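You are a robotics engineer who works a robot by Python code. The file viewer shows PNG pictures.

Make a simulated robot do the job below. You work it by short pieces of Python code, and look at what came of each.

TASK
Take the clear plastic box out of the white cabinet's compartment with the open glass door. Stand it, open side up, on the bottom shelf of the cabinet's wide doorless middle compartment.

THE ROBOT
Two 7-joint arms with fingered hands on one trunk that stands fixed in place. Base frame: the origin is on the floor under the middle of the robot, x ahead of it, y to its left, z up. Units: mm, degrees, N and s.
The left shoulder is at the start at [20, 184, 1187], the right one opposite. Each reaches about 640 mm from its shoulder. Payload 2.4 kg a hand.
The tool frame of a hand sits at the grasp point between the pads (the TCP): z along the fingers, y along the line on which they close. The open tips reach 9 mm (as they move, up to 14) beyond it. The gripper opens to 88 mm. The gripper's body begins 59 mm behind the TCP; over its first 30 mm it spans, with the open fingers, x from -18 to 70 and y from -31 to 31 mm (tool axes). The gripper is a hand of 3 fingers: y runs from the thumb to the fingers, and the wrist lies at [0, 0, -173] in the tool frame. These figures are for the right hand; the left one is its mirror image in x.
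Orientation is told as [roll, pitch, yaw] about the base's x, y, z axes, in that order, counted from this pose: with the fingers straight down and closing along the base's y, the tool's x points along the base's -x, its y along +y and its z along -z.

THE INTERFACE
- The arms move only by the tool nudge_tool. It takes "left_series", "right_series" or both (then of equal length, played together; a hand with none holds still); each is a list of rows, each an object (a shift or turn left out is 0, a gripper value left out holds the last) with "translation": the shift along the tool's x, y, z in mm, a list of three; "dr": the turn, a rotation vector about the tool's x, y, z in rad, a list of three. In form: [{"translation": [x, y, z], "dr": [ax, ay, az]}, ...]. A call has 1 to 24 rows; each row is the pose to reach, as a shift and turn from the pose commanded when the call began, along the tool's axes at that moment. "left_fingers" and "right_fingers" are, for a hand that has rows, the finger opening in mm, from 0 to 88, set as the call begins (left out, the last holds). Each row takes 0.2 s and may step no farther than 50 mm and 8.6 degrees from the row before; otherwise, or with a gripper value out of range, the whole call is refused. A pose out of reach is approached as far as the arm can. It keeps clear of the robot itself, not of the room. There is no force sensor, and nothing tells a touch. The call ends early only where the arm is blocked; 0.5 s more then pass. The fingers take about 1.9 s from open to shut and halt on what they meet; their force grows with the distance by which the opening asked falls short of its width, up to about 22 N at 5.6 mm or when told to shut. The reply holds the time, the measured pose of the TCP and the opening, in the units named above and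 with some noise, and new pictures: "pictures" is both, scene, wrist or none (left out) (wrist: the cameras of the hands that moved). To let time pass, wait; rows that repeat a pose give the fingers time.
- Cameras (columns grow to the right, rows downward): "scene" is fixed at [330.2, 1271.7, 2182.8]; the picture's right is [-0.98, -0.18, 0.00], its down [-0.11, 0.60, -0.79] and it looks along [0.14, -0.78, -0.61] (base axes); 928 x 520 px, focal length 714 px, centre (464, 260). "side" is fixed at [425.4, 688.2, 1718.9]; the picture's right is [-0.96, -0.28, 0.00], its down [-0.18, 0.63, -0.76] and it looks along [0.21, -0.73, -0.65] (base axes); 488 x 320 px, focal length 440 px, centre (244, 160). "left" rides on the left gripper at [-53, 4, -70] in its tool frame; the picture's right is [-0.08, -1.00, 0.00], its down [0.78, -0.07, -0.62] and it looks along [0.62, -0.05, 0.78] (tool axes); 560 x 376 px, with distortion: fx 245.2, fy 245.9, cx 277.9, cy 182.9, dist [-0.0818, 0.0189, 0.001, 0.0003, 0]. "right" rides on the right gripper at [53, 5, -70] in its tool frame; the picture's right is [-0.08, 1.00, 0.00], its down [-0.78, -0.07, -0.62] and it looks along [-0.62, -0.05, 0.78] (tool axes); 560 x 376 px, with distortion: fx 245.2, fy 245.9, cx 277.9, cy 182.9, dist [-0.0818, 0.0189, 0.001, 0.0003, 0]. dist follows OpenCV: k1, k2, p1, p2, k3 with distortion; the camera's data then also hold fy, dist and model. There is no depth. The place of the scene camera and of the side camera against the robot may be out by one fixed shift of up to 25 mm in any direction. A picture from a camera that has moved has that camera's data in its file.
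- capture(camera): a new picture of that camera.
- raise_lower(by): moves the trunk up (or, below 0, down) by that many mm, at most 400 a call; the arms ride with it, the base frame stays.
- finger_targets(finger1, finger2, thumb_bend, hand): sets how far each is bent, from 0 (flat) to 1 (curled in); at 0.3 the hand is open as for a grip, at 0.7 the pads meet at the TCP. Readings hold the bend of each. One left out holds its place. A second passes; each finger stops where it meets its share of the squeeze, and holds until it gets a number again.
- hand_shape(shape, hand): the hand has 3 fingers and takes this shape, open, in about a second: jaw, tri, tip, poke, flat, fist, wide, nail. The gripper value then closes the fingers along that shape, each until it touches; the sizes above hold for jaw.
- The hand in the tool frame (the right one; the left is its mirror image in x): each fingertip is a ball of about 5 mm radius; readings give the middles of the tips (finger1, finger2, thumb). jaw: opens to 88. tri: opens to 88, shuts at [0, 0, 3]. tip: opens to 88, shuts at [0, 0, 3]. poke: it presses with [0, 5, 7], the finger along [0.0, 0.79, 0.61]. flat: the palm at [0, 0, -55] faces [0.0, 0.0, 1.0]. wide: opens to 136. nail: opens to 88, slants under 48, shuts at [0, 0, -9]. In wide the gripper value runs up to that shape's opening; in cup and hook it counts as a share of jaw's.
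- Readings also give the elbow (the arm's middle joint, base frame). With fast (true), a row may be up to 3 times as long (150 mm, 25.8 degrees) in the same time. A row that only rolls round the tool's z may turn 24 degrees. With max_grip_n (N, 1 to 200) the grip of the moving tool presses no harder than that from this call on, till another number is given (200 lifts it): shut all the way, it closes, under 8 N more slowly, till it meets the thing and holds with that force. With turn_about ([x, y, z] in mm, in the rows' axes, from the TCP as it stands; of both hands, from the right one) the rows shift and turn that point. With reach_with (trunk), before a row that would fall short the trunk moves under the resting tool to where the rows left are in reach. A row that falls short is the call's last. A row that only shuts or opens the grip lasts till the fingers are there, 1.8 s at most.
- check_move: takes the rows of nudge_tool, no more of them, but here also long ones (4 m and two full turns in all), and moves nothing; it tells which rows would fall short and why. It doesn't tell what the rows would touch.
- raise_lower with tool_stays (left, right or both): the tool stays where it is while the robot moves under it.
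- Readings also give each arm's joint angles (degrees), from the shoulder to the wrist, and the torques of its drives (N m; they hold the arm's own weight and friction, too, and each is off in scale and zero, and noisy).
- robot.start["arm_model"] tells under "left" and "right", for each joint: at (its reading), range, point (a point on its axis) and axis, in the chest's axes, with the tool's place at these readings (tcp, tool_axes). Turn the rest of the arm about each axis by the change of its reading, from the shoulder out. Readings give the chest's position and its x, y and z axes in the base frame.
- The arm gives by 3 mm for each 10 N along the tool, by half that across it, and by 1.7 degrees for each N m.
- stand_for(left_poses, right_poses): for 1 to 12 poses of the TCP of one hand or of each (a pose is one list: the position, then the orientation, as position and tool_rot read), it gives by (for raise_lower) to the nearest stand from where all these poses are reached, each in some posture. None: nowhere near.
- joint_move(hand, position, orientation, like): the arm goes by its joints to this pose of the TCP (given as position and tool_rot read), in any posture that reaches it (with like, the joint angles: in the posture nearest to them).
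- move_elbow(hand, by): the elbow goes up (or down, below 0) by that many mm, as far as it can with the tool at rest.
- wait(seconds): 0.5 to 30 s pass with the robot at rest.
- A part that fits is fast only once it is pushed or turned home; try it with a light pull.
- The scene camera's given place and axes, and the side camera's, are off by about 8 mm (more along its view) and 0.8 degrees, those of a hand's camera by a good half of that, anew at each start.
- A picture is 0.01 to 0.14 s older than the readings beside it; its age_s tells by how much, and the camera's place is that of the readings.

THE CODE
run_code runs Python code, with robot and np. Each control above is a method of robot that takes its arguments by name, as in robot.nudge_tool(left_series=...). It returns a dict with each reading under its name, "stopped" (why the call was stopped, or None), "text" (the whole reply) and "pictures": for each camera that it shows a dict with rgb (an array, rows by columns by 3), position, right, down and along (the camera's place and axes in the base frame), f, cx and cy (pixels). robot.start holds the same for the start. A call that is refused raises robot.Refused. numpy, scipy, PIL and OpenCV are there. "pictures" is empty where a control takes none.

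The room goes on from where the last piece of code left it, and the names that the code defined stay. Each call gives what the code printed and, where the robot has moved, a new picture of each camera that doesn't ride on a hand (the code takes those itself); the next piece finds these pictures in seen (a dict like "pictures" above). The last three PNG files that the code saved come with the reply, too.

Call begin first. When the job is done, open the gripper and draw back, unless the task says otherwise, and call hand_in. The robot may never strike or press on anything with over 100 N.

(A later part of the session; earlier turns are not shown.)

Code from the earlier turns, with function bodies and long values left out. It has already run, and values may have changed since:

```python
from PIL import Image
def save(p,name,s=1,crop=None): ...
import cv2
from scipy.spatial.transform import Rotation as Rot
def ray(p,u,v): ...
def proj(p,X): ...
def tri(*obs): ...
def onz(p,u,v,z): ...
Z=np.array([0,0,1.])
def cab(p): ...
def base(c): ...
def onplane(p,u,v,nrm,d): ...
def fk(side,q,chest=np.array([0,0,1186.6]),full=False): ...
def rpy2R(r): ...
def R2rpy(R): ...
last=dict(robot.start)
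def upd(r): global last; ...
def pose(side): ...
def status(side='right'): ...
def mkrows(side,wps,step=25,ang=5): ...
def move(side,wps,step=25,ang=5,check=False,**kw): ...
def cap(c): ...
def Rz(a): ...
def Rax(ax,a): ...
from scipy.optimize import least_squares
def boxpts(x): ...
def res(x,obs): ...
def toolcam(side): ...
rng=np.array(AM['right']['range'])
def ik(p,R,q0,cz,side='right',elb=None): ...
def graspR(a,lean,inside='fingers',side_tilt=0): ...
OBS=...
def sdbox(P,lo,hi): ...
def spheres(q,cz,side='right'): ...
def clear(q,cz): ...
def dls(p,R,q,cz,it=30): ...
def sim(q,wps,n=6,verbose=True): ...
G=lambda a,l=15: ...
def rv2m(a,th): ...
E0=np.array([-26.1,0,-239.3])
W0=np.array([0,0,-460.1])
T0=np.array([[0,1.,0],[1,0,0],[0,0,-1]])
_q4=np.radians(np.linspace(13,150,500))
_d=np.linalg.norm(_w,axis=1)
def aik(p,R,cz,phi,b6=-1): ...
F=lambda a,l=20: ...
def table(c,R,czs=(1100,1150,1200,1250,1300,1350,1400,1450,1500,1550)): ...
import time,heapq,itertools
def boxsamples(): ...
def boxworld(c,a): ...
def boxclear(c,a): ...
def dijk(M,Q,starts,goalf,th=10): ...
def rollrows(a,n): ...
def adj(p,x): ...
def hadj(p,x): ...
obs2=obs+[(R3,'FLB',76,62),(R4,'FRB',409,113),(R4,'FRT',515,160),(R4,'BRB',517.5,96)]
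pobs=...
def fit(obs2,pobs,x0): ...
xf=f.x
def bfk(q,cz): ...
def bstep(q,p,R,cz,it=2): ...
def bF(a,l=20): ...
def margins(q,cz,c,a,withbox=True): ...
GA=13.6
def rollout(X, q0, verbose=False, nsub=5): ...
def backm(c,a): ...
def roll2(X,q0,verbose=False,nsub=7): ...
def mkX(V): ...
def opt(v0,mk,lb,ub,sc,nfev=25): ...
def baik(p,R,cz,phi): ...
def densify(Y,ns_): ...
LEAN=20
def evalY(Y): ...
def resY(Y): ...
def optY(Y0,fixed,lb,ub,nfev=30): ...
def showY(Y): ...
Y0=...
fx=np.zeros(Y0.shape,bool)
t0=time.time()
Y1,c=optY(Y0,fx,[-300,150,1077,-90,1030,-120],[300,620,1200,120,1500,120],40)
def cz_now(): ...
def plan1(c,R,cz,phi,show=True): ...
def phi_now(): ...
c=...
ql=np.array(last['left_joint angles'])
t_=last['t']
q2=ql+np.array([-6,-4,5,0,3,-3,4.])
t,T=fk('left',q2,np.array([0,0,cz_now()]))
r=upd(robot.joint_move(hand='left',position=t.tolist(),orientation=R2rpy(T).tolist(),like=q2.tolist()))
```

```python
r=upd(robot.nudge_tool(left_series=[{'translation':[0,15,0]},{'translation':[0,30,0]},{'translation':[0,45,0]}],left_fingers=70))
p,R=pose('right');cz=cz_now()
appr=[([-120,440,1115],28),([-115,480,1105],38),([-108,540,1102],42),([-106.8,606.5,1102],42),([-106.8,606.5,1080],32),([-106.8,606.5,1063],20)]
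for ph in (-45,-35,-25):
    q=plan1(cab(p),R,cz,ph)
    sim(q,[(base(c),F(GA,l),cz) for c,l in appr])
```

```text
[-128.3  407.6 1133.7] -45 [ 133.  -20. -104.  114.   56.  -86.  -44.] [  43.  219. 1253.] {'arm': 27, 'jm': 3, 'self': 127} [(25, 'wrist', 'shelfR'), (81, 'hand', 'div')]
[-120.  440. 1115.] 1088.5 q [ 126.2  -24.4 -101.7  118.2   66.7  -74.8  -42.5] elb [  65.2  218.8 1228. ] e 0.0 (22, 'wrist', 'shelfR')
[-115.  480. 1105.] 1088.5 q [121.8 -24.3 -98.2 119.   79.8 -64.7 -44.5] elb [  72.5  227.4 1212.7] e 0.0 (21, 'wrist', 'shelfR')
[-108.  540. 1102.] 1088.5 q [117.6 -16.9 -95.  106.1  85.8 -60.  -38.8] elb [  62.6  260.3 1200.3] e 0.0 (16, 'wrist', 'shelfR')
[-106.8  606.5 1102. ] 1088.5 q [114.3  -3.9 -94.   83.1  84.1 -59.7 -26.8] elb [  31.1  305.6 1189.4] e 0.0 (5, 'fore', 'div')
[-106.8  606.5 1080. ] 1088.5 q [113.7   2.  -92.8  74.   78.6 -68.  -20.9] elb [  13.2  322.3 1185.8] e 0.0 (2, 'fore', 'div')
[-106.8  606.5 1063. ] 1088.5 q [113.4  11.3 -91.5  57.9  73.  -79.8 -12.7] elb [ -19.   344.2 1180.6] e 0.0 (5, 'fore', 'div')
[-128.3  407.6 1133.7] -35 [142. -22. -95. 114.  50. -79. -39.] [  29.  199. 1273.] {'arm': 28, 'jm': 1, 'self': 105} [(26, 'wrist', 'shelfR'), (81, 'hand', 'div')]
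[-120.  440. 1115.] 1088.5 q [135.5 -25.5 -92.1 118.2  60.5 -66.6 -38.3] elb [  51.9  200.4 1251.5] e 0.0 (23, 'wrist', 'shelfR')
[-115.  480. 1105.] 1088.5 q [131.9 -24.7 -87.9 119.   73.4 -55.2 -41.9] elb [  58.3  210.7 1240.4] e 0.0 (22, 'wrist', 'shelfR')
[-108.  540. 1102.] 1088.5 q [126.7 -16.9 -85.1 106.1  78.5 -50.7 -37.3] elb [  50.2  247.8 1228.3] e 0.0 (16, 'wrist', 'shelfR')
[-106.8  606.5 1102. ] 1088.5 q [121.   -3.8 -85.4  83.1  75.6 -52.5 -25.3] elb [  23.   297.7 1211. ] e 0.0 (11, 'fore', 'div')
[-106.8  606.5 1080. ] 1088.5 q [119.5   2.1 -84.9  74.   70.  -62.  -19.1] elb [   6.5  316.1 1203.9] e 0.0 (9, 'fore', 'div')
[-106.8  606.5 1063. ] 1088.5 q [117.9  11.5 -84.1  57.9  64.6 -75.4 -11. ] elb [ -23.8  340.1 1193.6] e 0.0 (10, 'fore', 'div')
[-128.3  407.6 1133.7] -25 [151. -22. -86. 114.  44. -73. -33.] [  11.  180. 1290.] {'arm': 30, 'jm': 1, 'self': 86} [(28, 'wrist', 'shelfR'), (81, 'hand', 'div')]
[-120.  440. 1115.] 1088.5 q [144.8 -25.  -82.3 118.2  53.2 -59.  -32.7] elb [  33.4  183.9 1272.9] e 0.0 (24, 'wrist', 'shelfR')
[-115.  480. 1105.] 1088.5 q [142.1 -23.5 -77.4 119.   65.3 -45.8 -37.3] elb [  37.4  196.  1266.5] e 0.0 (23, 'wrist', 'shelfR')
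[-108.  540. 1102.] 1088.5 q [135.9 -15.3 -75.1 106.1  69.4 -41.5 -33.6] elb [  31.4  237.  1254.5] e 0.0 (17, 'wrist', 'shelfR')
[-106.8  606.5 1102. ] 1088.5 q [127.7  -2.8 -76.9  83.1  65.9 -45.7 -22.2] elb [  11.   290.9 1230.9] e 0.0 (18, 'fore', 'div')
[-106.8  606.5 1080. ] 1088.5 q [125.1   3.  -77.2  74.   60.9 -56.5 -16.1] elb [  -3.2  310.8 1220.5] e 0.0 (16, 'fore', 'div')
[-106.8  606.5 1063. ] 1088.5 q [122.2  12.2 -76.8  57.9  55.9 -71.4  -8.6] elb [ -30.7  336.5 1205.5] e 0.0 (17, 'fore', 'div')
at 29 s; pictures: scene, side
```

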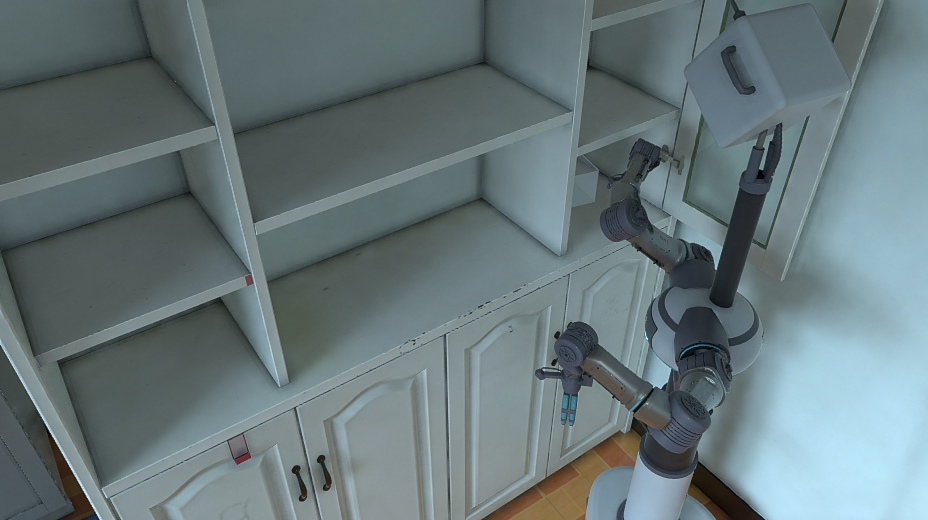

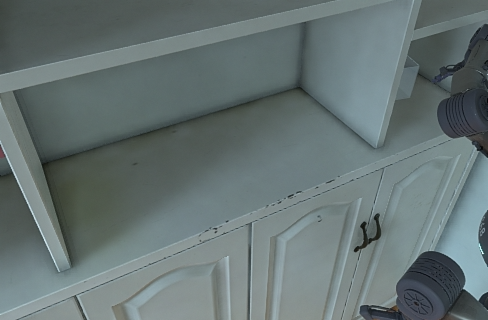

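```python
p,R=pose('right');q=np.array(last['right_joint angles'])
w=[(base([-150,445,1112]),F(GA,24)),(base([-150,490,1103]),F(GA,33)),(base([-135,525,1100]),F(GA,42))]
sim(q,[(a,b,cz) for a,b in w])
move('right',w,step=12,ang=2.5,check=True)
r=move('right',w,step=12,ang=2.5);print(phi_now())
R5=cap('right');save(R5,'r5.png',2)
```

```text
[-150.  445. 1112.] 1088.5 q [ 122.   -14.5 -107.8  113.9   68.8  -82.4  -48.7] elb [  48.6  258.6 1221.6] e 0.0 (6, 'wrist', 'shelfR')
[-150.  490. 1103.] 1088.5 q [ 118.4  -12.7 -104.1  112.2   80.7  -74.1  -48.5] elb [  49.9  271.  1208. ] e 0.0 (3, 'wrist', 'shelfR')
[-135.  525. 1100.] 1088.5 q [ 114.1  -14.4 -101.4  111.5   91.4  -66.2  -47.2] elb [  60.3  272.  1190.6] e 0.0 (7, 'wrist', 'shelfR')
every row is in reach
right fingertips at the last pose, as now bent (base frame): [[305.0, -496.0, 1130.0], [291.0, -505.0, 1130.0], [259.0, -437.0, 1064.0]]
right cab [-134.6  526.5 1099.4] base [ 277.1 -467.5 1099.4] rpy [  41.9   -0.3 -148.6] grip 88.2 q [ 113.8  -14.2 -101.2  111.2   91.5  -65.9  -47.3] elbow [  59.9  273.9 1191.9] chest z 1088.6 stopped None
-66.0
at 32 s; pictures: scene, side, r5.png
```

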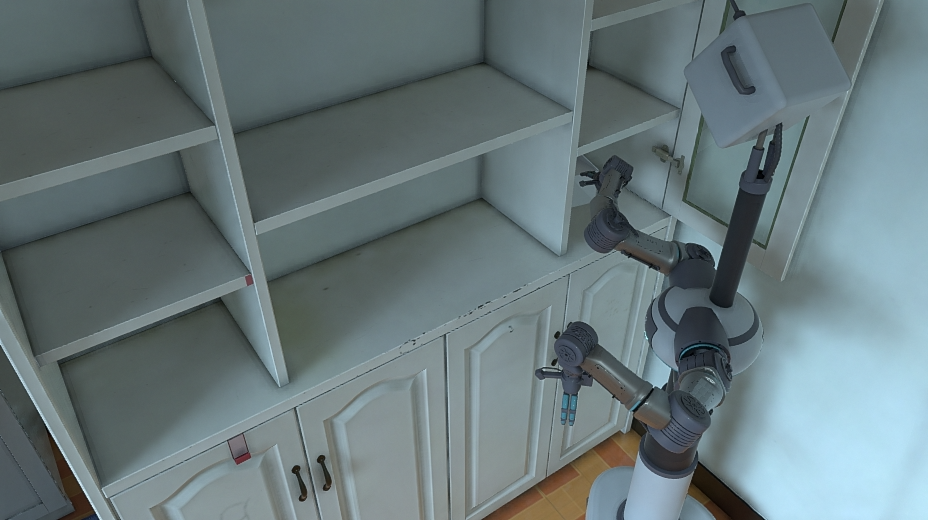

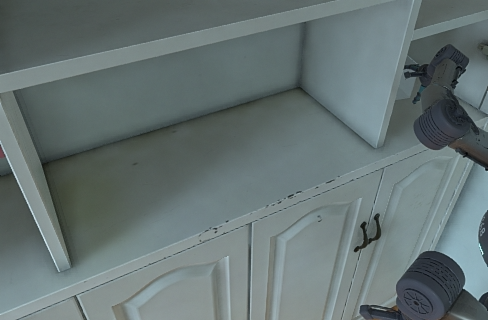

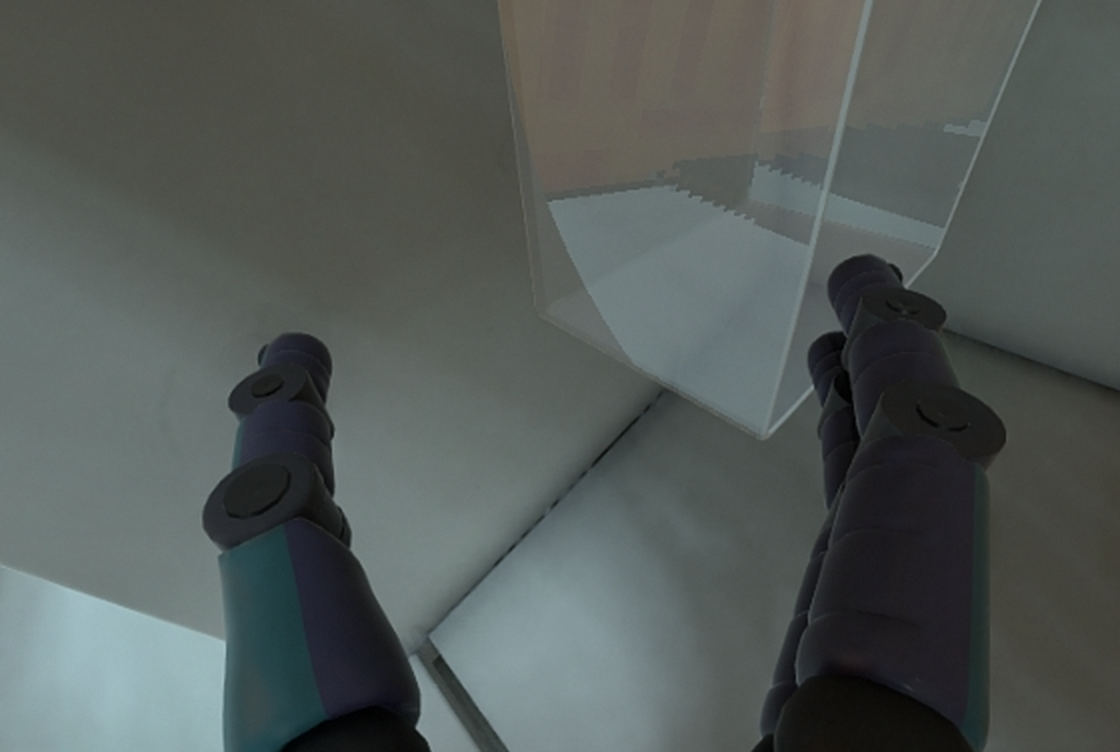

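```python
obs3=obs2+[(R5,'FRB',270,158.5),(R5,'FRT',382.5,218.5),(R5,'BRT',469.5,125)]
pobs['sidef'].append((R5,214.5,317.5))
f=fit(obs3,pobs,xf);xf=f.x;print(xf[:7],xf[7:13],xf[13:].reshape(-1,2),f.fun[38:44])
B=boxpts(xf);print(cab((B['FLT']+B['FRT'])/2))
def overlay(p,B,name,s=2,h=None):
    im=cv2.resize(np.ascontiguousarray(p['rgb']).astype(np.uint8),None,fx=s,fy=s,interpolation=cv2.INTER_CUBIC);pp=hadj(p,h) if h is not None else p
    for a,b in [('FLT','FRT'),('FRT','BRT'),('BRT','BLT'),('BLT','FLT'),('FLB','FRB'),('FRB','FRT'),('FLB','FLT'),('BRB','BRT'),('BLB','BLT'),('FRB','BRB'),('BRB','BLB'),('BLB','FLB')]:
        X=B[a]+(B[b]-B[a])*np.linspace(0,1,25)[:,None];d=(X-pp['position']);d/=np.linalg.norm(d,axis=1)[:,None];X=X[d@pp['along']>0.5]
        if len(X):
            for u,v in proj(pp,X): cv2.circle(im,(int((u+.5)*s),int((v+.5)*s)),1,(255,255,0),-1)
    Image.fromarray(im).save(name)
overlay(R5,B,'o.png',h=xf[7:13])
p,R=pose('right');cz=cz_now()
for ph in (-55,-48,-42):
    q=plan1(cab(p),R,cz,ph)
    sim(q,[(base(c),F(GA,l),cz) for c,l in [([-122,560,1098],42),([-106.8,606.5,1098],42),([-106.8,606.5,1078],32),([-106.8,606.5,1063],20),([-106.8,606.5,1078],20)]])
```

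```text
[-127.2  686.8 1003.3   13.6  224.6  171.4  108.4] [-0.1 -0.2  0.1 -0.8  1.7  2.7] [[  20.9  440.4]
 [-347.5  436.7]
 [-349.6  792.3]
 [ -95.1  397. ]] [ 0.2 -2.1 -0.7 -0.1  0.5  0.3]
[-107.1  603.5 1111.7]
[-134.6  526.5 1099.4] -55 [123. -15. -92. 111.  85. -57. -47.] [  51.  258. 1219.] {'arm': 22, 'jm': 8, 'self': 140} [(20, 'wrist', 'shelfR'), (54, 'fore', 'div')]
[-122.  560. 1098.] 1088.6 q [120.1 -11.3 -91.  100.8  84.6 -56.2 -38.9] elb [  45.3  275.7 1209.3] e 0.0 (20, 'wrist', 'shelfR')
[-106.8  606.5 1098. ] 1088.6 q [116.2  -4.1 -90.7  83.7  82.  -56.7 -27. ] elb [  29.9  303.  1195.2] e 0.0 (7, 'fore', 'div')
[-106.8  606.5 1078. ] 1088.6 q [115.4   1.8 -90.   74.3  76.  -65.7 -20.7] elb [  11.9  320.2 1191.2] e 0.0 (4, 'fore', 'div')
[-106.8  606.5 1063. ] 1088.6 q [114.9  11.3 -89.   57.9  70.3 -78.3 -12.2] elb [ -20.3  342.8 1185.1] e 0.0 (6, 'fore', 'div')
[-106.8  606.5 1078. ] 1088.6 q [116.5  12.4 -90.2  54.6  69.2 -80.6 -10.6] elb [ -26.3  342.8 1190.7] e 0.0 (13, 'fore', 'div')
[-134.6  526.5 1099.4] -48 [129. -15. -86. 111.  81. -51. -46.] [  42.  249. 1236.] {'arm': 22, 'jm': 8, 'self': 140} [(20, 'wrist', 'shelfR'), (60, 'fore', 'div')]
[-122.  560. 1098.] 1088.6 q [125.1 -11.2 -85.5 100.8  80.  -50.9 -38. ] elb [  37.8  269.  1225.2] e 0.0 (20, 'wrist', 'shelfR')
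[-106.8  606.5 1098. ] 1088.6 q [120.1  -4.  -85.7  83.7  77.  -52.5 -26. ] elb [  24.8  298.5 1207.9] e 0.0 (11, 'fore', 'div')
[-106.8  606.5 1078. ] 1088.6 q [118.8   2.  -85.4  74.3  71.  -62.2 -19.5] elb [   7.8  316.8 1201.8] e 0.0 (8, 'fore', 'div')
[-106.8  606.5 1063. ] 1088.6 q [117.5  11.4 -84.7  57.9  65.3 -75.7 -11.2] elb [ -23.3  340.5 1192.5] e 0.0 (9, 'fore', 'div')
[-106.8  606.5 1078. ] 1088.6 q [118.9  12.4 -85.9  54.6  64.2 -78.2  -9.6] elb [ -29.   340.4 1197.5] e 0.0 (16, 'fore', 'div')
[-134.6  526.5 1099.4] -42 [134. -15. -82. 111.  77. -46. -44.] [  33.  243. 1250.] {'arm': 22, 'jm': 8, 'self': 141} [(20, 'wrist', 'shelfR'), (60, 'hand', 'lower')]
[-122.  560. 1098.] 1088.6 q [129.4 -10.7 -80.9 100.8  75.8 -46.4 -36.8] elb [  29.9  263.8 1237.9] e 0.0 (21, 'wrist', 'shelfR')
[-106.8  606.5 1098. ] 1088.6 q [123.4  -3.6 -81.6  83.7  72.5 -49.1 -24.8] elb [  19.5  295.1 1218.1] e 0.0 (14, 'fore', 'div')
[-106.8  606.5 1078. ] 1088.6 q [121.5   2.3 -81.6  74.3  66.8 -59.5 -18.3] elb [   3.5  314.1 1210.1] e 0.0 (11, 'fore', 'div')
[-106.8  606.5 1063. ] 1088.6 q [119.6  11.7 -81.2  57.9  61.2 -73.7 -10.1] elb [ -26.3  338.6 1198.4] e 0.0 (12, 'fore', 'div')
[-106.8  606.5 1078. ] 1088.6 q [120.9  12.6 -82.4  54.6  60.1 -76.4  -8.6] elb [ -31.8  338.6 1202.8] e 0.0 (16, 'wrist', 'shelfR')
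at 32 s; pictures: o.png
```

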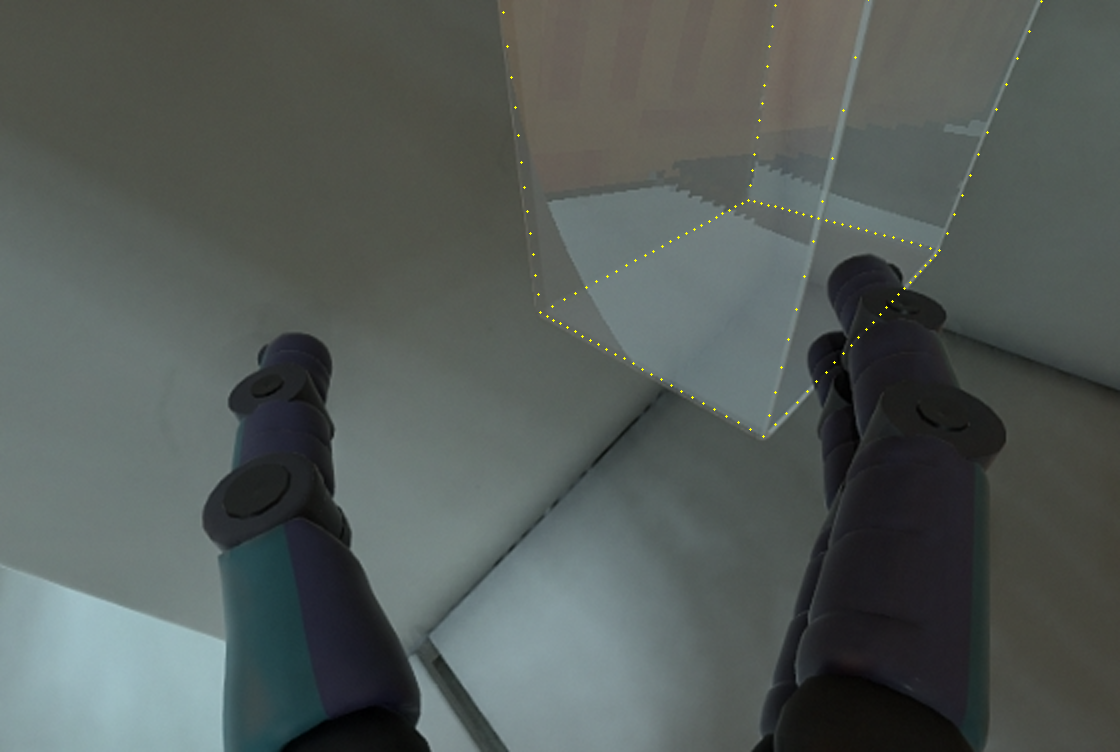

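```python
OBS['div']=([20,436,1000],[52,900,2300])
def simg(wps,n=6):
    q=np.array(last['right_joint angles']);cz=cz_now();pa,Ra=pose('right');worst=[]
    for p,R in wps:
        rv=Rot.from_matrix(Ra.T@R).as_rotvec()
        for i in range(1,n+1):
            q,e=dls(pa+(p-pa)*i/n,Ra@Rot.from_rotvec(rv*i/n).as_matrix(),q,cz);worst.append(clear(q,cz)[0]+(round(float(np.minimum(q-rng[:,0],rng[:,1]-q).min())),))
        pa,Ra=p,R
    w=min(worst);jm=min(x[3] for x in worst);print('sim',w,'jm',jm,q.round(),cab(fk('right',q,np.array([0,0,cz]),True)[2][3]).round());return w[0],jm
def gmove(wps,mincl=10,**kw):
    c,jm=simg(wps)
    if c<mincl or jm<1: print('NOT MOVED');return None
    return move('right',wps,**kw)
r=upd(robot.move_elbow(hand='right',by=1268-last['right_elbow'][2]));status();print(phi_now())
GC=np.array([-107.4,604.8,1065.])
r=gmove([(base([-122,560,1101]),F(GA,42)),(base([GC[0]+1,GC[1]-4,1101]),F(GA,42))],step=8,ang=2)
R6=cap('right');overlay(R6,B,'o.png',h=xf[7:13])
```

```text
right cab [-136.3  527.9 1099.5] base [ 276.9 -469.7 1099.5] rpy [  42.    -0.2 -148.5] grip 88.2 q [138.  -13.8 -77.3 111.1  73.2 -41.2 -43.1] elbow [  19.2  237.8 1265.9] chest z 1088.1 stopped None
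-36.0
sim (20, 'fore', 'div', 19) jm 10 [127.  -4. -78.  85.  68. -47. -24.] [  16.  288. 1229.]
right cab [-103.9  598.8 1101.9] base [ 350.  -496.9 1101.9] rpy [  42.     0.2 -148.7] grip 88.2 q [128.   -4.7 -77.4  85.9  67.3 -45.8 -23.6] elbow [  16.9  285.6 1233. ] chest z 1088.1 stopped None
at 35 s; pictures: scene, side, o.png
```

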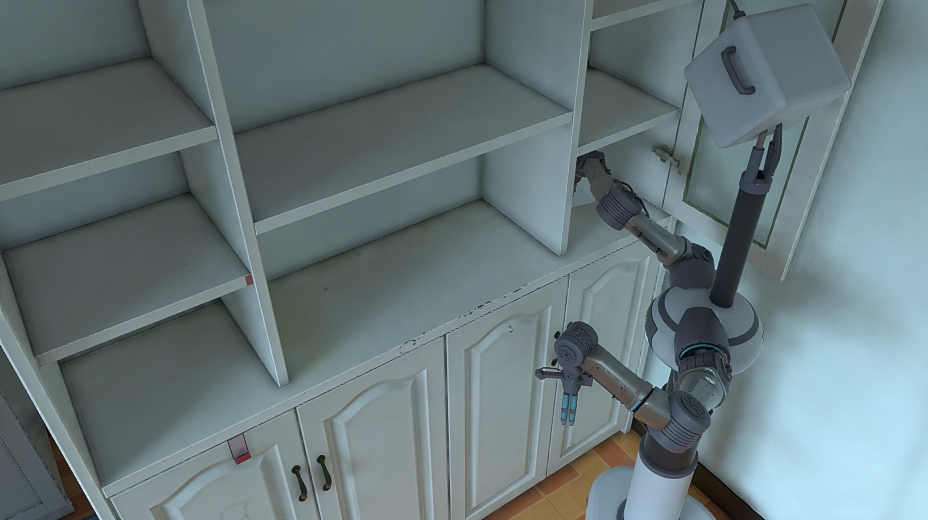

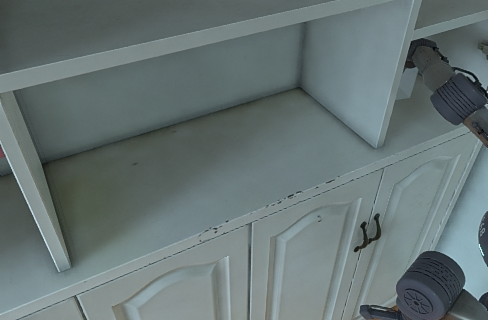

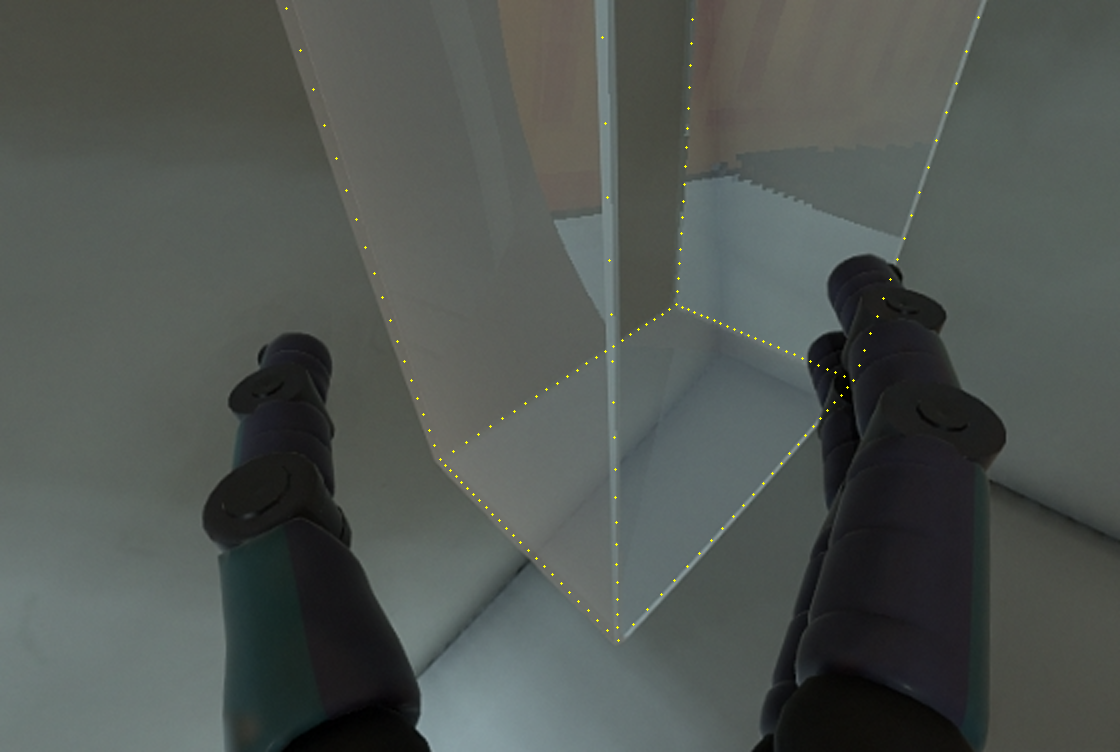

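```python
LEAN=21
r=gmove([(base([GC[0],GC[1],1081]),F(GA,33)),(base(GC),F(GA,LEAN))],step=6,ang=2)
R7=cap('right');overlay(R7,B,'o.png',h=xf[7:13])
p,R=pose('right')
print('rim in tool',R.T@((B['FLT']+B['FRT'])/2-p))
```

```text
sim (19, 'fore', 'div', 25) jm 19 [122.  11. -78.  60.  57. -70. -10.] [ -26.  333. 1207.]
right cab [-108.5  603.4 1064. ] base [ 350.  -503.4 1064. ] rpy [  20.9   -0.5 -148.2] grip 88.2 q [122.9  10.7 -76.7  61.1  55.8 -69.5 -10.3] elbow [ -26.   331.8 1211. ] chest z 1088.1 stopped None
rim in tool [  0.9  16.8 -44.7]
at 38 s; pictures: scene, side, o.png
```

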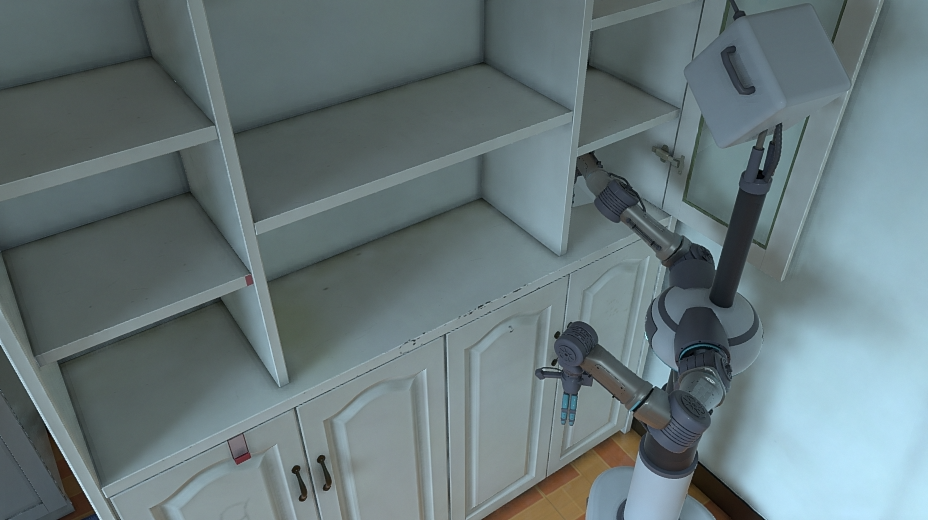

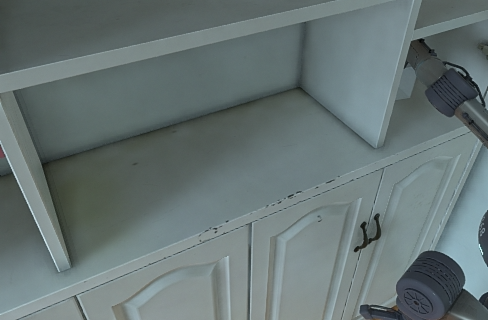

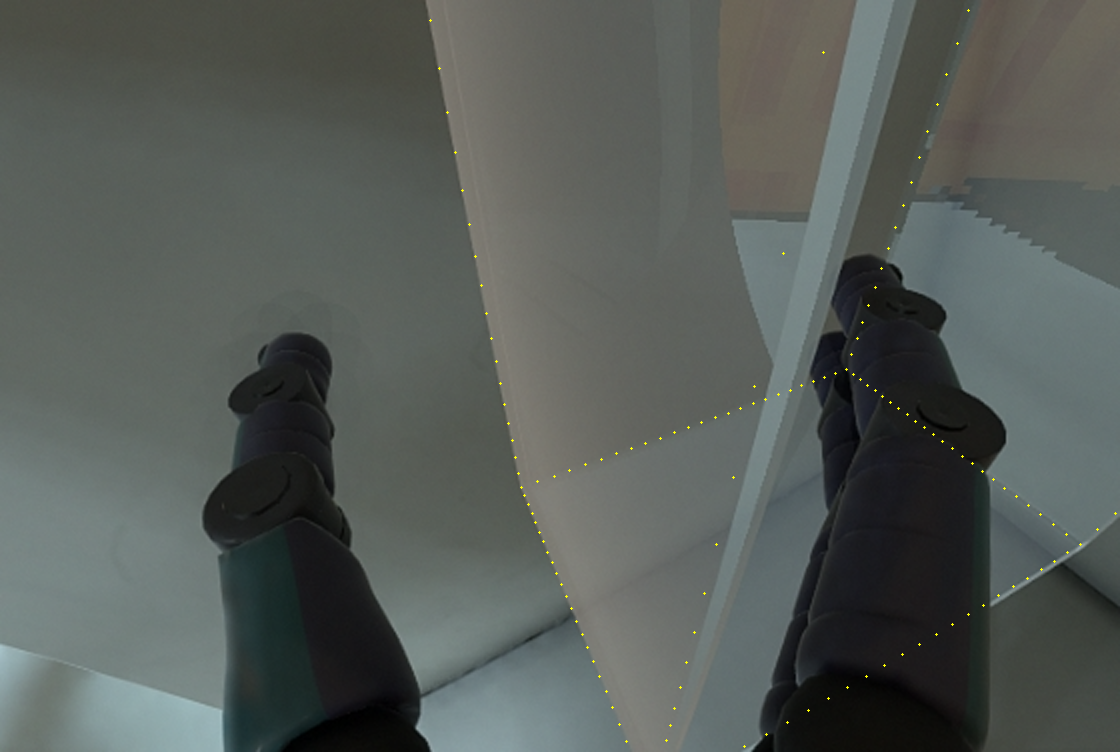

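```python
r=upd(robot.nudge_tool(right_series=[{'translation':[0,1.8,0.5]}]*6,right_fingers=30));status();print(r['right_fingertips'],r['right_bend'])
R8=cap('right');save(R8,'r8.png',2)
r=upd(robot.nudge_tool(right_series=[{'translation':[0,0,0]}]*8,right_fingers=0));status();print(r['right_fingertips'],r['right_bend'],r['right_joint torques'])
R9=cap('right');overlay(R9,B,'o.png',h=xf[7:13])
```

```text
right cab [-108.   606.4 1063.6] base [ 352.4 -505.2 1063.6] rpy [  20.9   -0.3 -148.3] grip 28.6 q [122.6  11.5 -76.7  59.6  55.8 -69.9  -9.7] elbow [ -31.4  332.8 1205.5] chest z 1088.1 stopped None
[[8.2, 16.3, 1.6], [-8.7, 16.6, 1.7], [0.0, -20.5, 2.1]] [0.61, 0.61, 0.55]
right cab [-108.   606.1 1063.5] base [ 352.2 -504.9 1063.5] rpy [  20.7   -0.4 -148.2] grip 2.7 q [122.6  11.6 -76.6  59.4  55.6 -70.2  -9.6] elbow [ -31.4  332.8 1205.5] chest z 1088.1 stopped None
[[8.1, 1.8, 2.4], [-7.6, 1.3, 1.9], [-0.1, -6.0, 2.4]] [0.73, 0.73, 0.67] [6.96, -2.3, -2.79, -2.25, 0.2, 0.44, 0.08]
at 43 s; pictures: scene, side, r8.png, o.png
```

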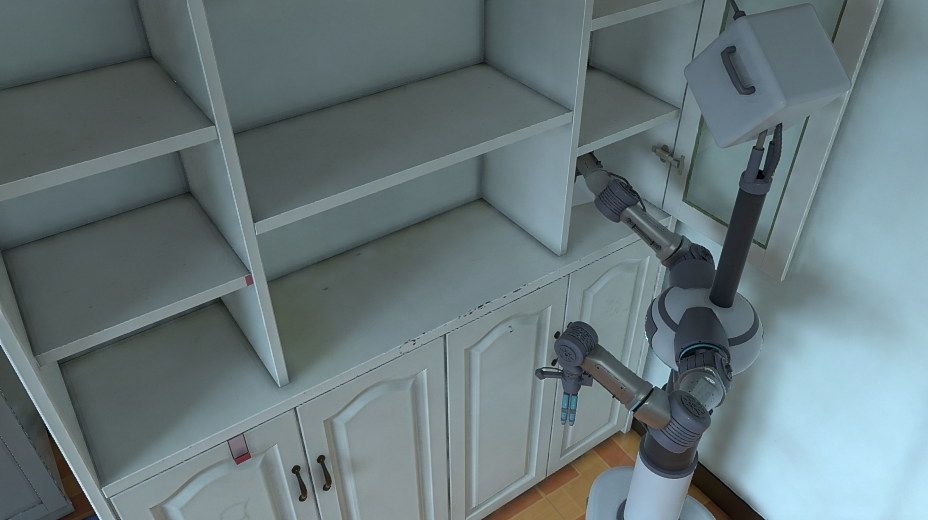

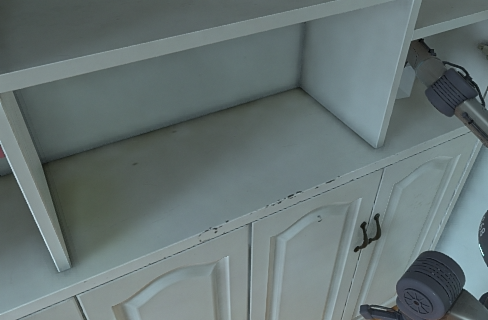

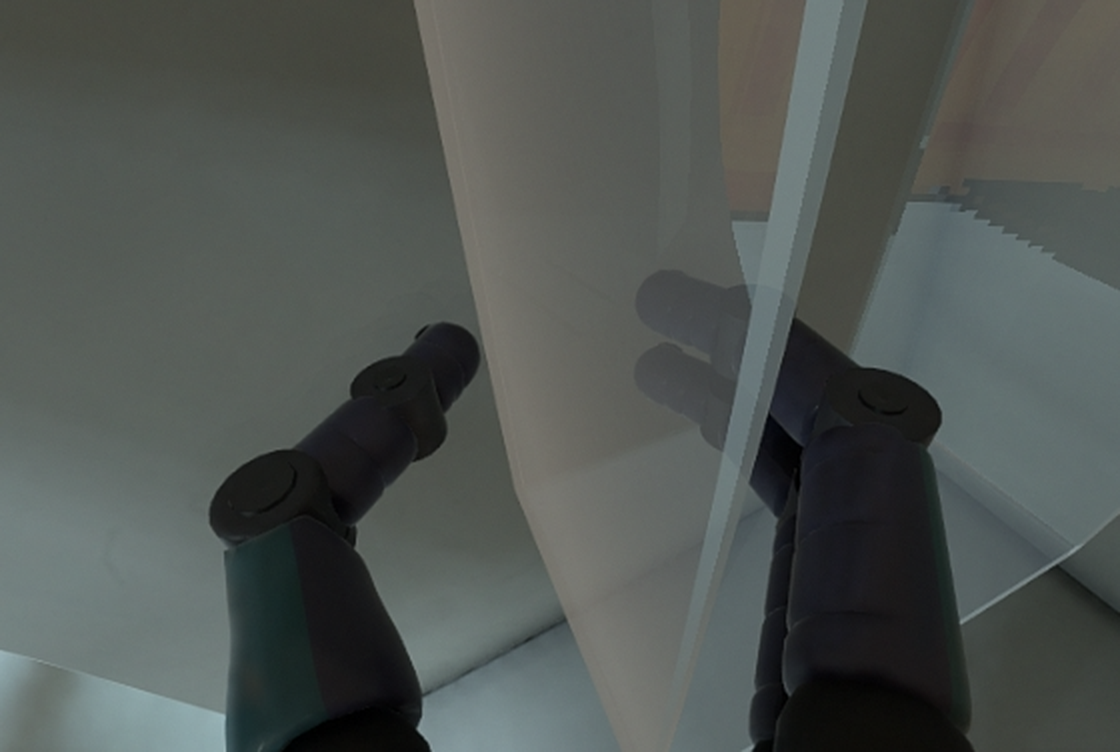

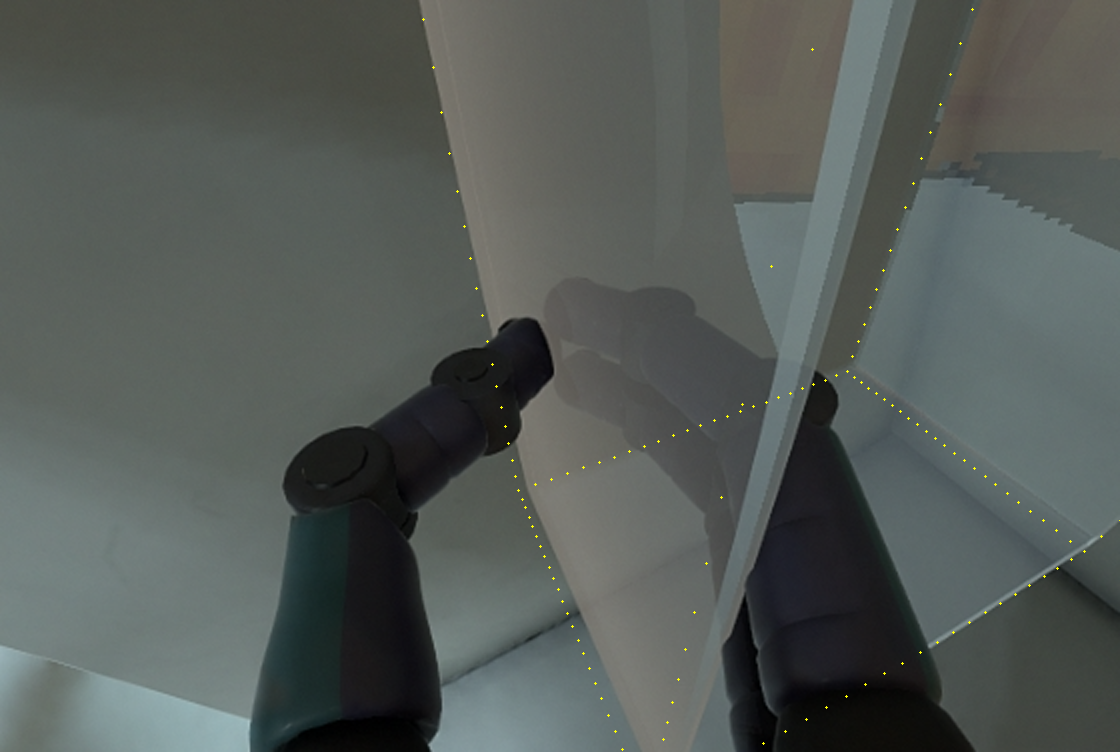

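```python
pg,Rg=pose('right');Bt={k:Rg.T@(v-pg) for k,v in B.items()}
def Bnow():
    p,R=pose('right');return {k:p+R@v for k,v in Bt.items()}
c=cab(pg)
r=gmove([(base([c[0]-3,c[1]-6,1078]),F(GA,LEAN))],step=3)
print(r['right_fingertips'],r['right_bend'],r['right_joint torques'])
R10=cap('right');overlay(R10,Bnow(),'o.png',h=xf[7:13])
save(cap('side'),'d.png',6,(360,20,488,160))
```

```text
sim (17, 'wrist', 'shelfR', 34) jm 34 [125.  11. -78.  60.  55. -71. -10.] [ -29.  329. 1215.]
right cab [-111.9  601.1 1081. ] base [ 345.9 -504.2 1081. ] rpy [  21.1    0.2 -148.8] grip 2.6 q [125.2  10.9 -77.7  60.1  54.6 -71.4  -9.6] elbow [ -31.5  332.1 1216.3] chest z 1088.1 stopped None
[[8.1, 1.8, 2.4], [-7.6, 1.3, 1.9], [-0.1, -6.0, 2.4]] [0.73, 0.73, 0.67] [6.72, -3.31, -2.82, -1.94, 0.12, 0.44, 0.03]
at 44 s; pictures: scene, side, o.png, d.png
```

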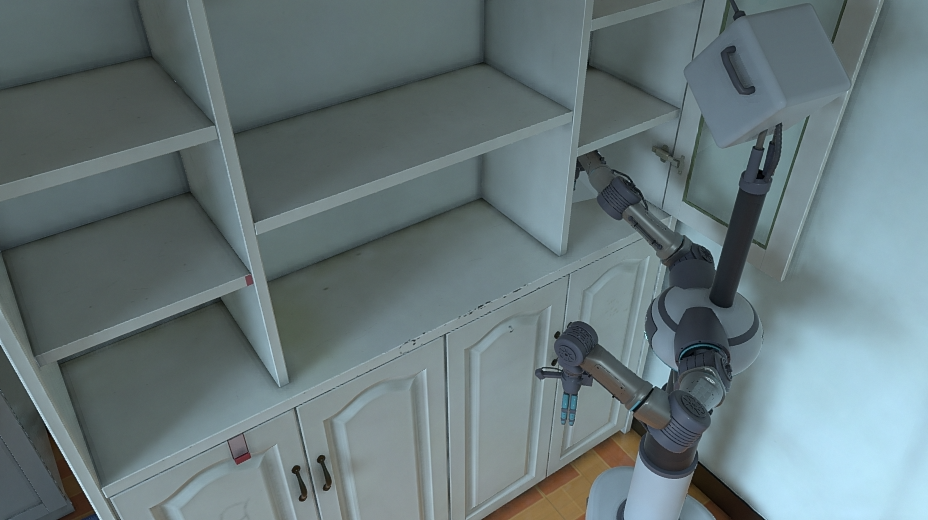

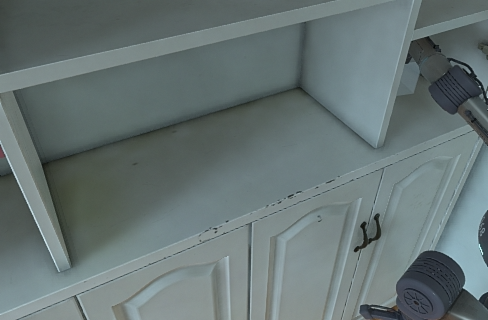

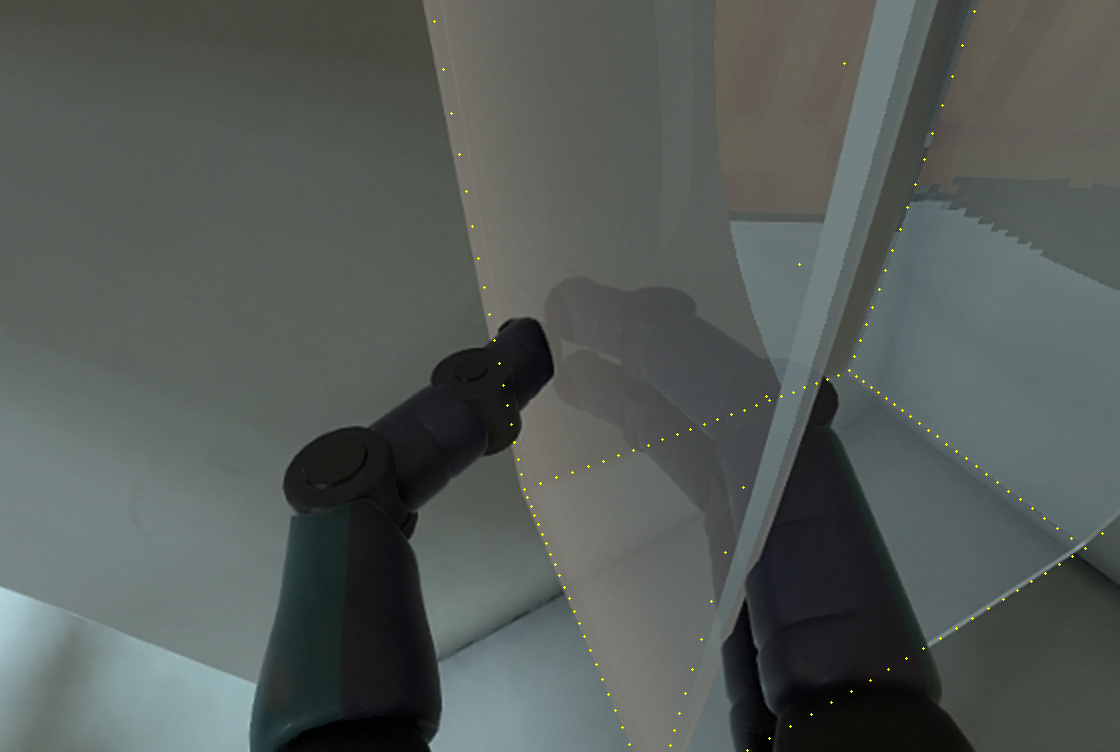

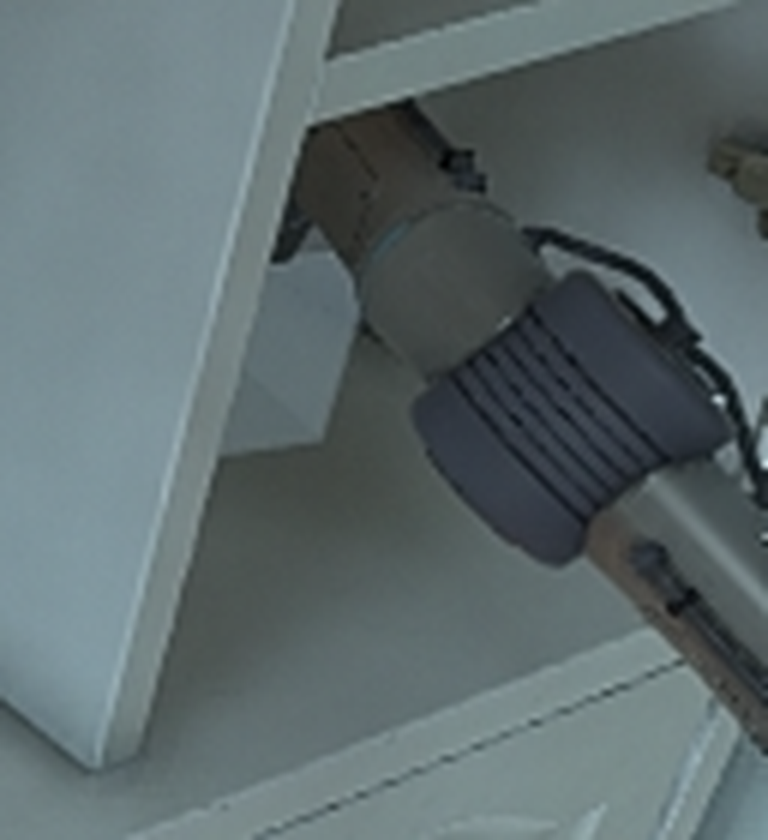

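```python
BS2=np.array([[s,t,z] for z in (-61,49) for s,t in [(-113,-3),(-57,-3),(0,-3),(57,-3),(113,-3),(-113,171),(113,171),(-113,86),(113,86)]])
p,R=pose('right');Y0=Y1.copy();Y0[0]=[*cab(p)[:2],1078,GA,cz_now(),phi_now()]
fx=np.zeros(Y0.shape,bool);fx[0,:]=True;fx[-1,:4]=True
Y0[:4,4]=cz_now();fx[:4,4]=True
Y2,c=optY(Y0,fx,[-300,150,1076,-90,1030,-120],[300,620,1200,120,1500,120],40);print(c);showY(Y2)
def cur_y():
    p,R=pose('right');x=cab(R[:,0]);return np.array([*cab(p),np.degrees(np.arctan2(x[1],x[0]))])
def simseq(seq,q=None,y=None,cz=None,n=6):
    q=np.array([last['right_joint angles']],float) if q is None else q;y=cur_y() if y is None else y;cz=cz_now() if cz is None else cz;allm=[]
    for s in seq:
        log=[]
        for t in np.arange(1,n+1)/n:
            yy,cc=(y,cz+(s-cz)*t) if np.isscalar(s) else (y+(np.array(s)-y)*t,cz)
            q,e=bstep(q,base(yy[None,:3]),bF(yy[None,3],LEAN),np.array([cc]),3);log.append(margins(q,np.array([cc]),yy[None,:3],yy[None,3]))
        y,cz=yy,cc;m={k:round(float(min(l[k][0] for l in log))) for k in log[0]};allm.append(m)
        ph=np.arange(-130,131,1.);qq,_=baik(np.tile(base(y[:3]),(261,1)),bF(np.full(261,y[3]),LEAN),np.full(261,cz),ph)
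        print(y.round(),round(cz),q[0].round(),cab(bfk(q,np.array([cz]))[2][0,3]).round(),'phi',ph[np.abs(qq[:,:3]-q[0,:3]).sum(1).argmin()],m)
    return allm
_=simseq([Y2[i,:4] for i in (1,2,3,4)])
```

```text
5.7590069810102955
0 [-112.  601. 1078.   14. 1088.  -43.] [125.  11. -78.  60.  54. -71. -10.] [ -31.  330. 1215.] arm 19 jm 34 self 195 box 21 boxself 131 back 1 d 425
1 [-130.  547. 1077.   27. 1088.  -52.] [123.  -1. -87.  83.  61. -71. -10.] [  12.  302. 1217.] arm 20 jm 22 self 172 box 40 boxself 131 back 44 d 379
2 [-112.  517. 1077.   37. 1088.  -55.] [124. -10. -86.  91.  56. -70.   2.] [  37.  276. 1220.] arm 19 jm 13 self 152 box 40 boxself 132 back 73 d 359
3 [-102.  495. 1076.   52. 1088.  -43.] [133. -13. -73.  94.  38. -64.  28.] [  30.  251. 1247.] arm 16 jm 10 self 144 box 41 boxself 134 back 105 d 353
4 [-110.  435. 1077.   75. 1109.  -22.] [151. -12. -52. 109.  11. -56.  69.] [  -4.  213. 1311.] arm 17 jm 11 self 131 box 33 boxself 120 back 206 d 310
5 [-105.  399. 1078.   82. 1140.  -15.] [158. -11. -42. 120.   3. -49.  87.] [ -19.  200. 1353.] arm 28 jm 12 self 116 box 48 boxself 81 back 259 d 275
6 [ -77.  378. 1079.   84. 1170.  -14.] [158. -11. -32. 125.  -1. -45. 102.] [ -17.  199. 1383.] arm 37 jm 12 self 112 box 79 boxself 68 back 287 d 258
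7 [ -47.  348. 1079.   88. 1202.  -14.] [156. -10. -20. 129.  -2. -41. 119.] [  -9.  203. 1409.] arm 31 jm 13 self 112 box 61 boxself 57 back 329 d 244
8 [ -19.  310. 1079.   96. 1230.  -12.] [153. -10.  -8. 132.  -2. -38. 138.] [   3.  207. 1430.] arm 51 jm 12 self 113 box 49 boxself 51 back 389 d 234
9 [  23.  280. 1079.   95. 1240.  -10.] [152. -11.   5. 129.  -5. -40. 153.] [  12.  204. 1435.] arm 79 jm 12 self 108 box 44 boxself 53 back 416 d 245
10 [  84.  270. 1081.   82. 1234.   -7.] [149. -12.  17. 117. -14. -49. 159.] [  24.  205. 1420.] arm 113 jm 11 self 108 box 43 boxself 52 back 390 d 287
11 [ 152.  235. 1087.   67. 1212.   -0.] [145. -13.  33. 101. -23. -64. 162.] [  36.  201. 1389.] arm 163 jm 10 self 106 box 30 boxself 42 back 389 d 334
12 [ 207.  255. 1085.   33. 1217.   11.] [135. -11.  41.  90. -44. -67. 142.] [  54.  225. 1367.] arm 142 jm 12 self 116 box 64 boxself 104 back 335 d 362
13 [ 246.  291. 1082.   15. 1228.   15.] [127. -11.  39.  79. -52. -65. 122.] [  67.  240. 1351.] arm 130 jm 12 self 115 box 38 boxself 120 back 310 d 388
14 [ 247.  359. 1081.   10. 1235.   20.] [121.  -5.  35.  71. -56. -63. 108.] [  60.  271. 1339.] arm 98 jm 18 self 130 box 54 boxself 121 back 247 d 405
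15 [ 241.  427. 1081.    5. 1239.   25.] [115.   1.  32.  60. -57. -62.  92.] [  49.  298. 1322.] arm 72 jm 24 self 144 box 60 boxself 123 back 187 d 425
16 [ 225.  490. 1080.    0. 1242.   30.] [109.   7.  32.  46. -56. -62.  72.] [  39.  319. 1298.] arm 52 jm 30 self 155 box 60 boxself 126 back 134 d 444
[-130.  547. 1077.   27.] 1088 [127.  -1. -81.  83.  55. -67.  -8.] [   4.  296. 1231.] phi -45.0 {'arm': 17, 'jm': 22, 'self': 172, 'box': 26, 'boxself': 131}
[-112.  517. 1077.   37.] 1088 [125. -10. -84.  91.  54. -69.   3.] [  34.  273. 1225.] phi -52.0 {'arm': 17, 'jm': 13, 'self': 152, 'box': 40, 'boxself': 133}
[-102.  495. 1076.   52.] 1088 [122. -15. -87.  94.  53. -73.  18.] [  52.  263. 1212.] phi -59.0 {'arm': 11, 'jm': 8, 'self': 140, 'box': 40, 'boxself': 128}
[-110.  435. 1077.   75.] 1088 [119. -23. -94. 106.  48. -79.  35.] [  74.  238. 1201.] phi -66.0 {'arm': 14, 'jm': 0, 'self': 119, 'box': 28, 'boxself': 119}
at 44 s; pictures: none, as the robot has not moved
```

```python
def go(ys,step=8,ang=2,minarm=10,minbox=15):
    ms=simseq([np.array(y) for y in ys])
    if min(m['arm'] for m in ms)<minarm or min(m['box'] for m in ms)<minbox or min(m['jm'] for m in ms)<2 or min(m['boxself'] for m in ms)<20:
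        print('NOT MOVED');return False
    r=move('right',[(base(y[:3]),F(y[3],LEAN)) for y in ys],step=step,ang=ang)
    err=np.linalg.norm(cur_y()[:3]-np.array(ys[-1][:3]));print('y',cur_y(),'phi',phi_now(),'err %.1f'%err,r['right_fingertips'])
    return r['stopped'] is None and err<6
def look():
    global Rl
    Rl=cap('right');overlay(Rl,Bnow(),'o.png',h=xf[7:13])
ok=go([[-124,572,1078,17],Y2[1,:4],Y2[2,:4]]);look()
```

```text
[-124.  572. 1078.   17.] 1088 [128.   5. -79.  74.  55. -68. -14.] [ -14.  310. 1229.] phi -42.0 {'arm': 16, 'jm': 28, 'self': 184, 'box': 24, 'boxself': 131}
[-130.  547. 1077.   27.] 1088 [127.  -1. -81.  83.  55. -67.  -8.] [   4.  296. 1231.] phi -45.0 {'arm': 16, 'jm': 22, 'self': 172, 'box': 37, 'boxself': 133}
[-112.  517. 1077.   37.] 1088 [125. -10. -84.  91.  54. -69.   3.] [  34.  273. 1225.] phi -52.0 {'arm': 17, 'jm': 13, 'self': 152, 'box': 40, 'boxself': 133}
right cab [-111.6  517.3 1075.1] base [ 286.9 -444.7 1075.1] rpy [  21.3    0.3 -172.4] grip 2.5 q [123.7 -10.2 -85.3  92.4  56.4 -69.2   1.6] elbow [  38.4  273.9 1221.6] chest z 1088.4 stopped None
y [-111.6  517.3 1075.1   37.4] phi -54.0 err 2.3 [[8.1, 1.8, 2.4], [-8.1, 1.4, 1.4], [0.3, -8.0, 2.6]]
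at 48 s; pictures: scene, side, o.png
```

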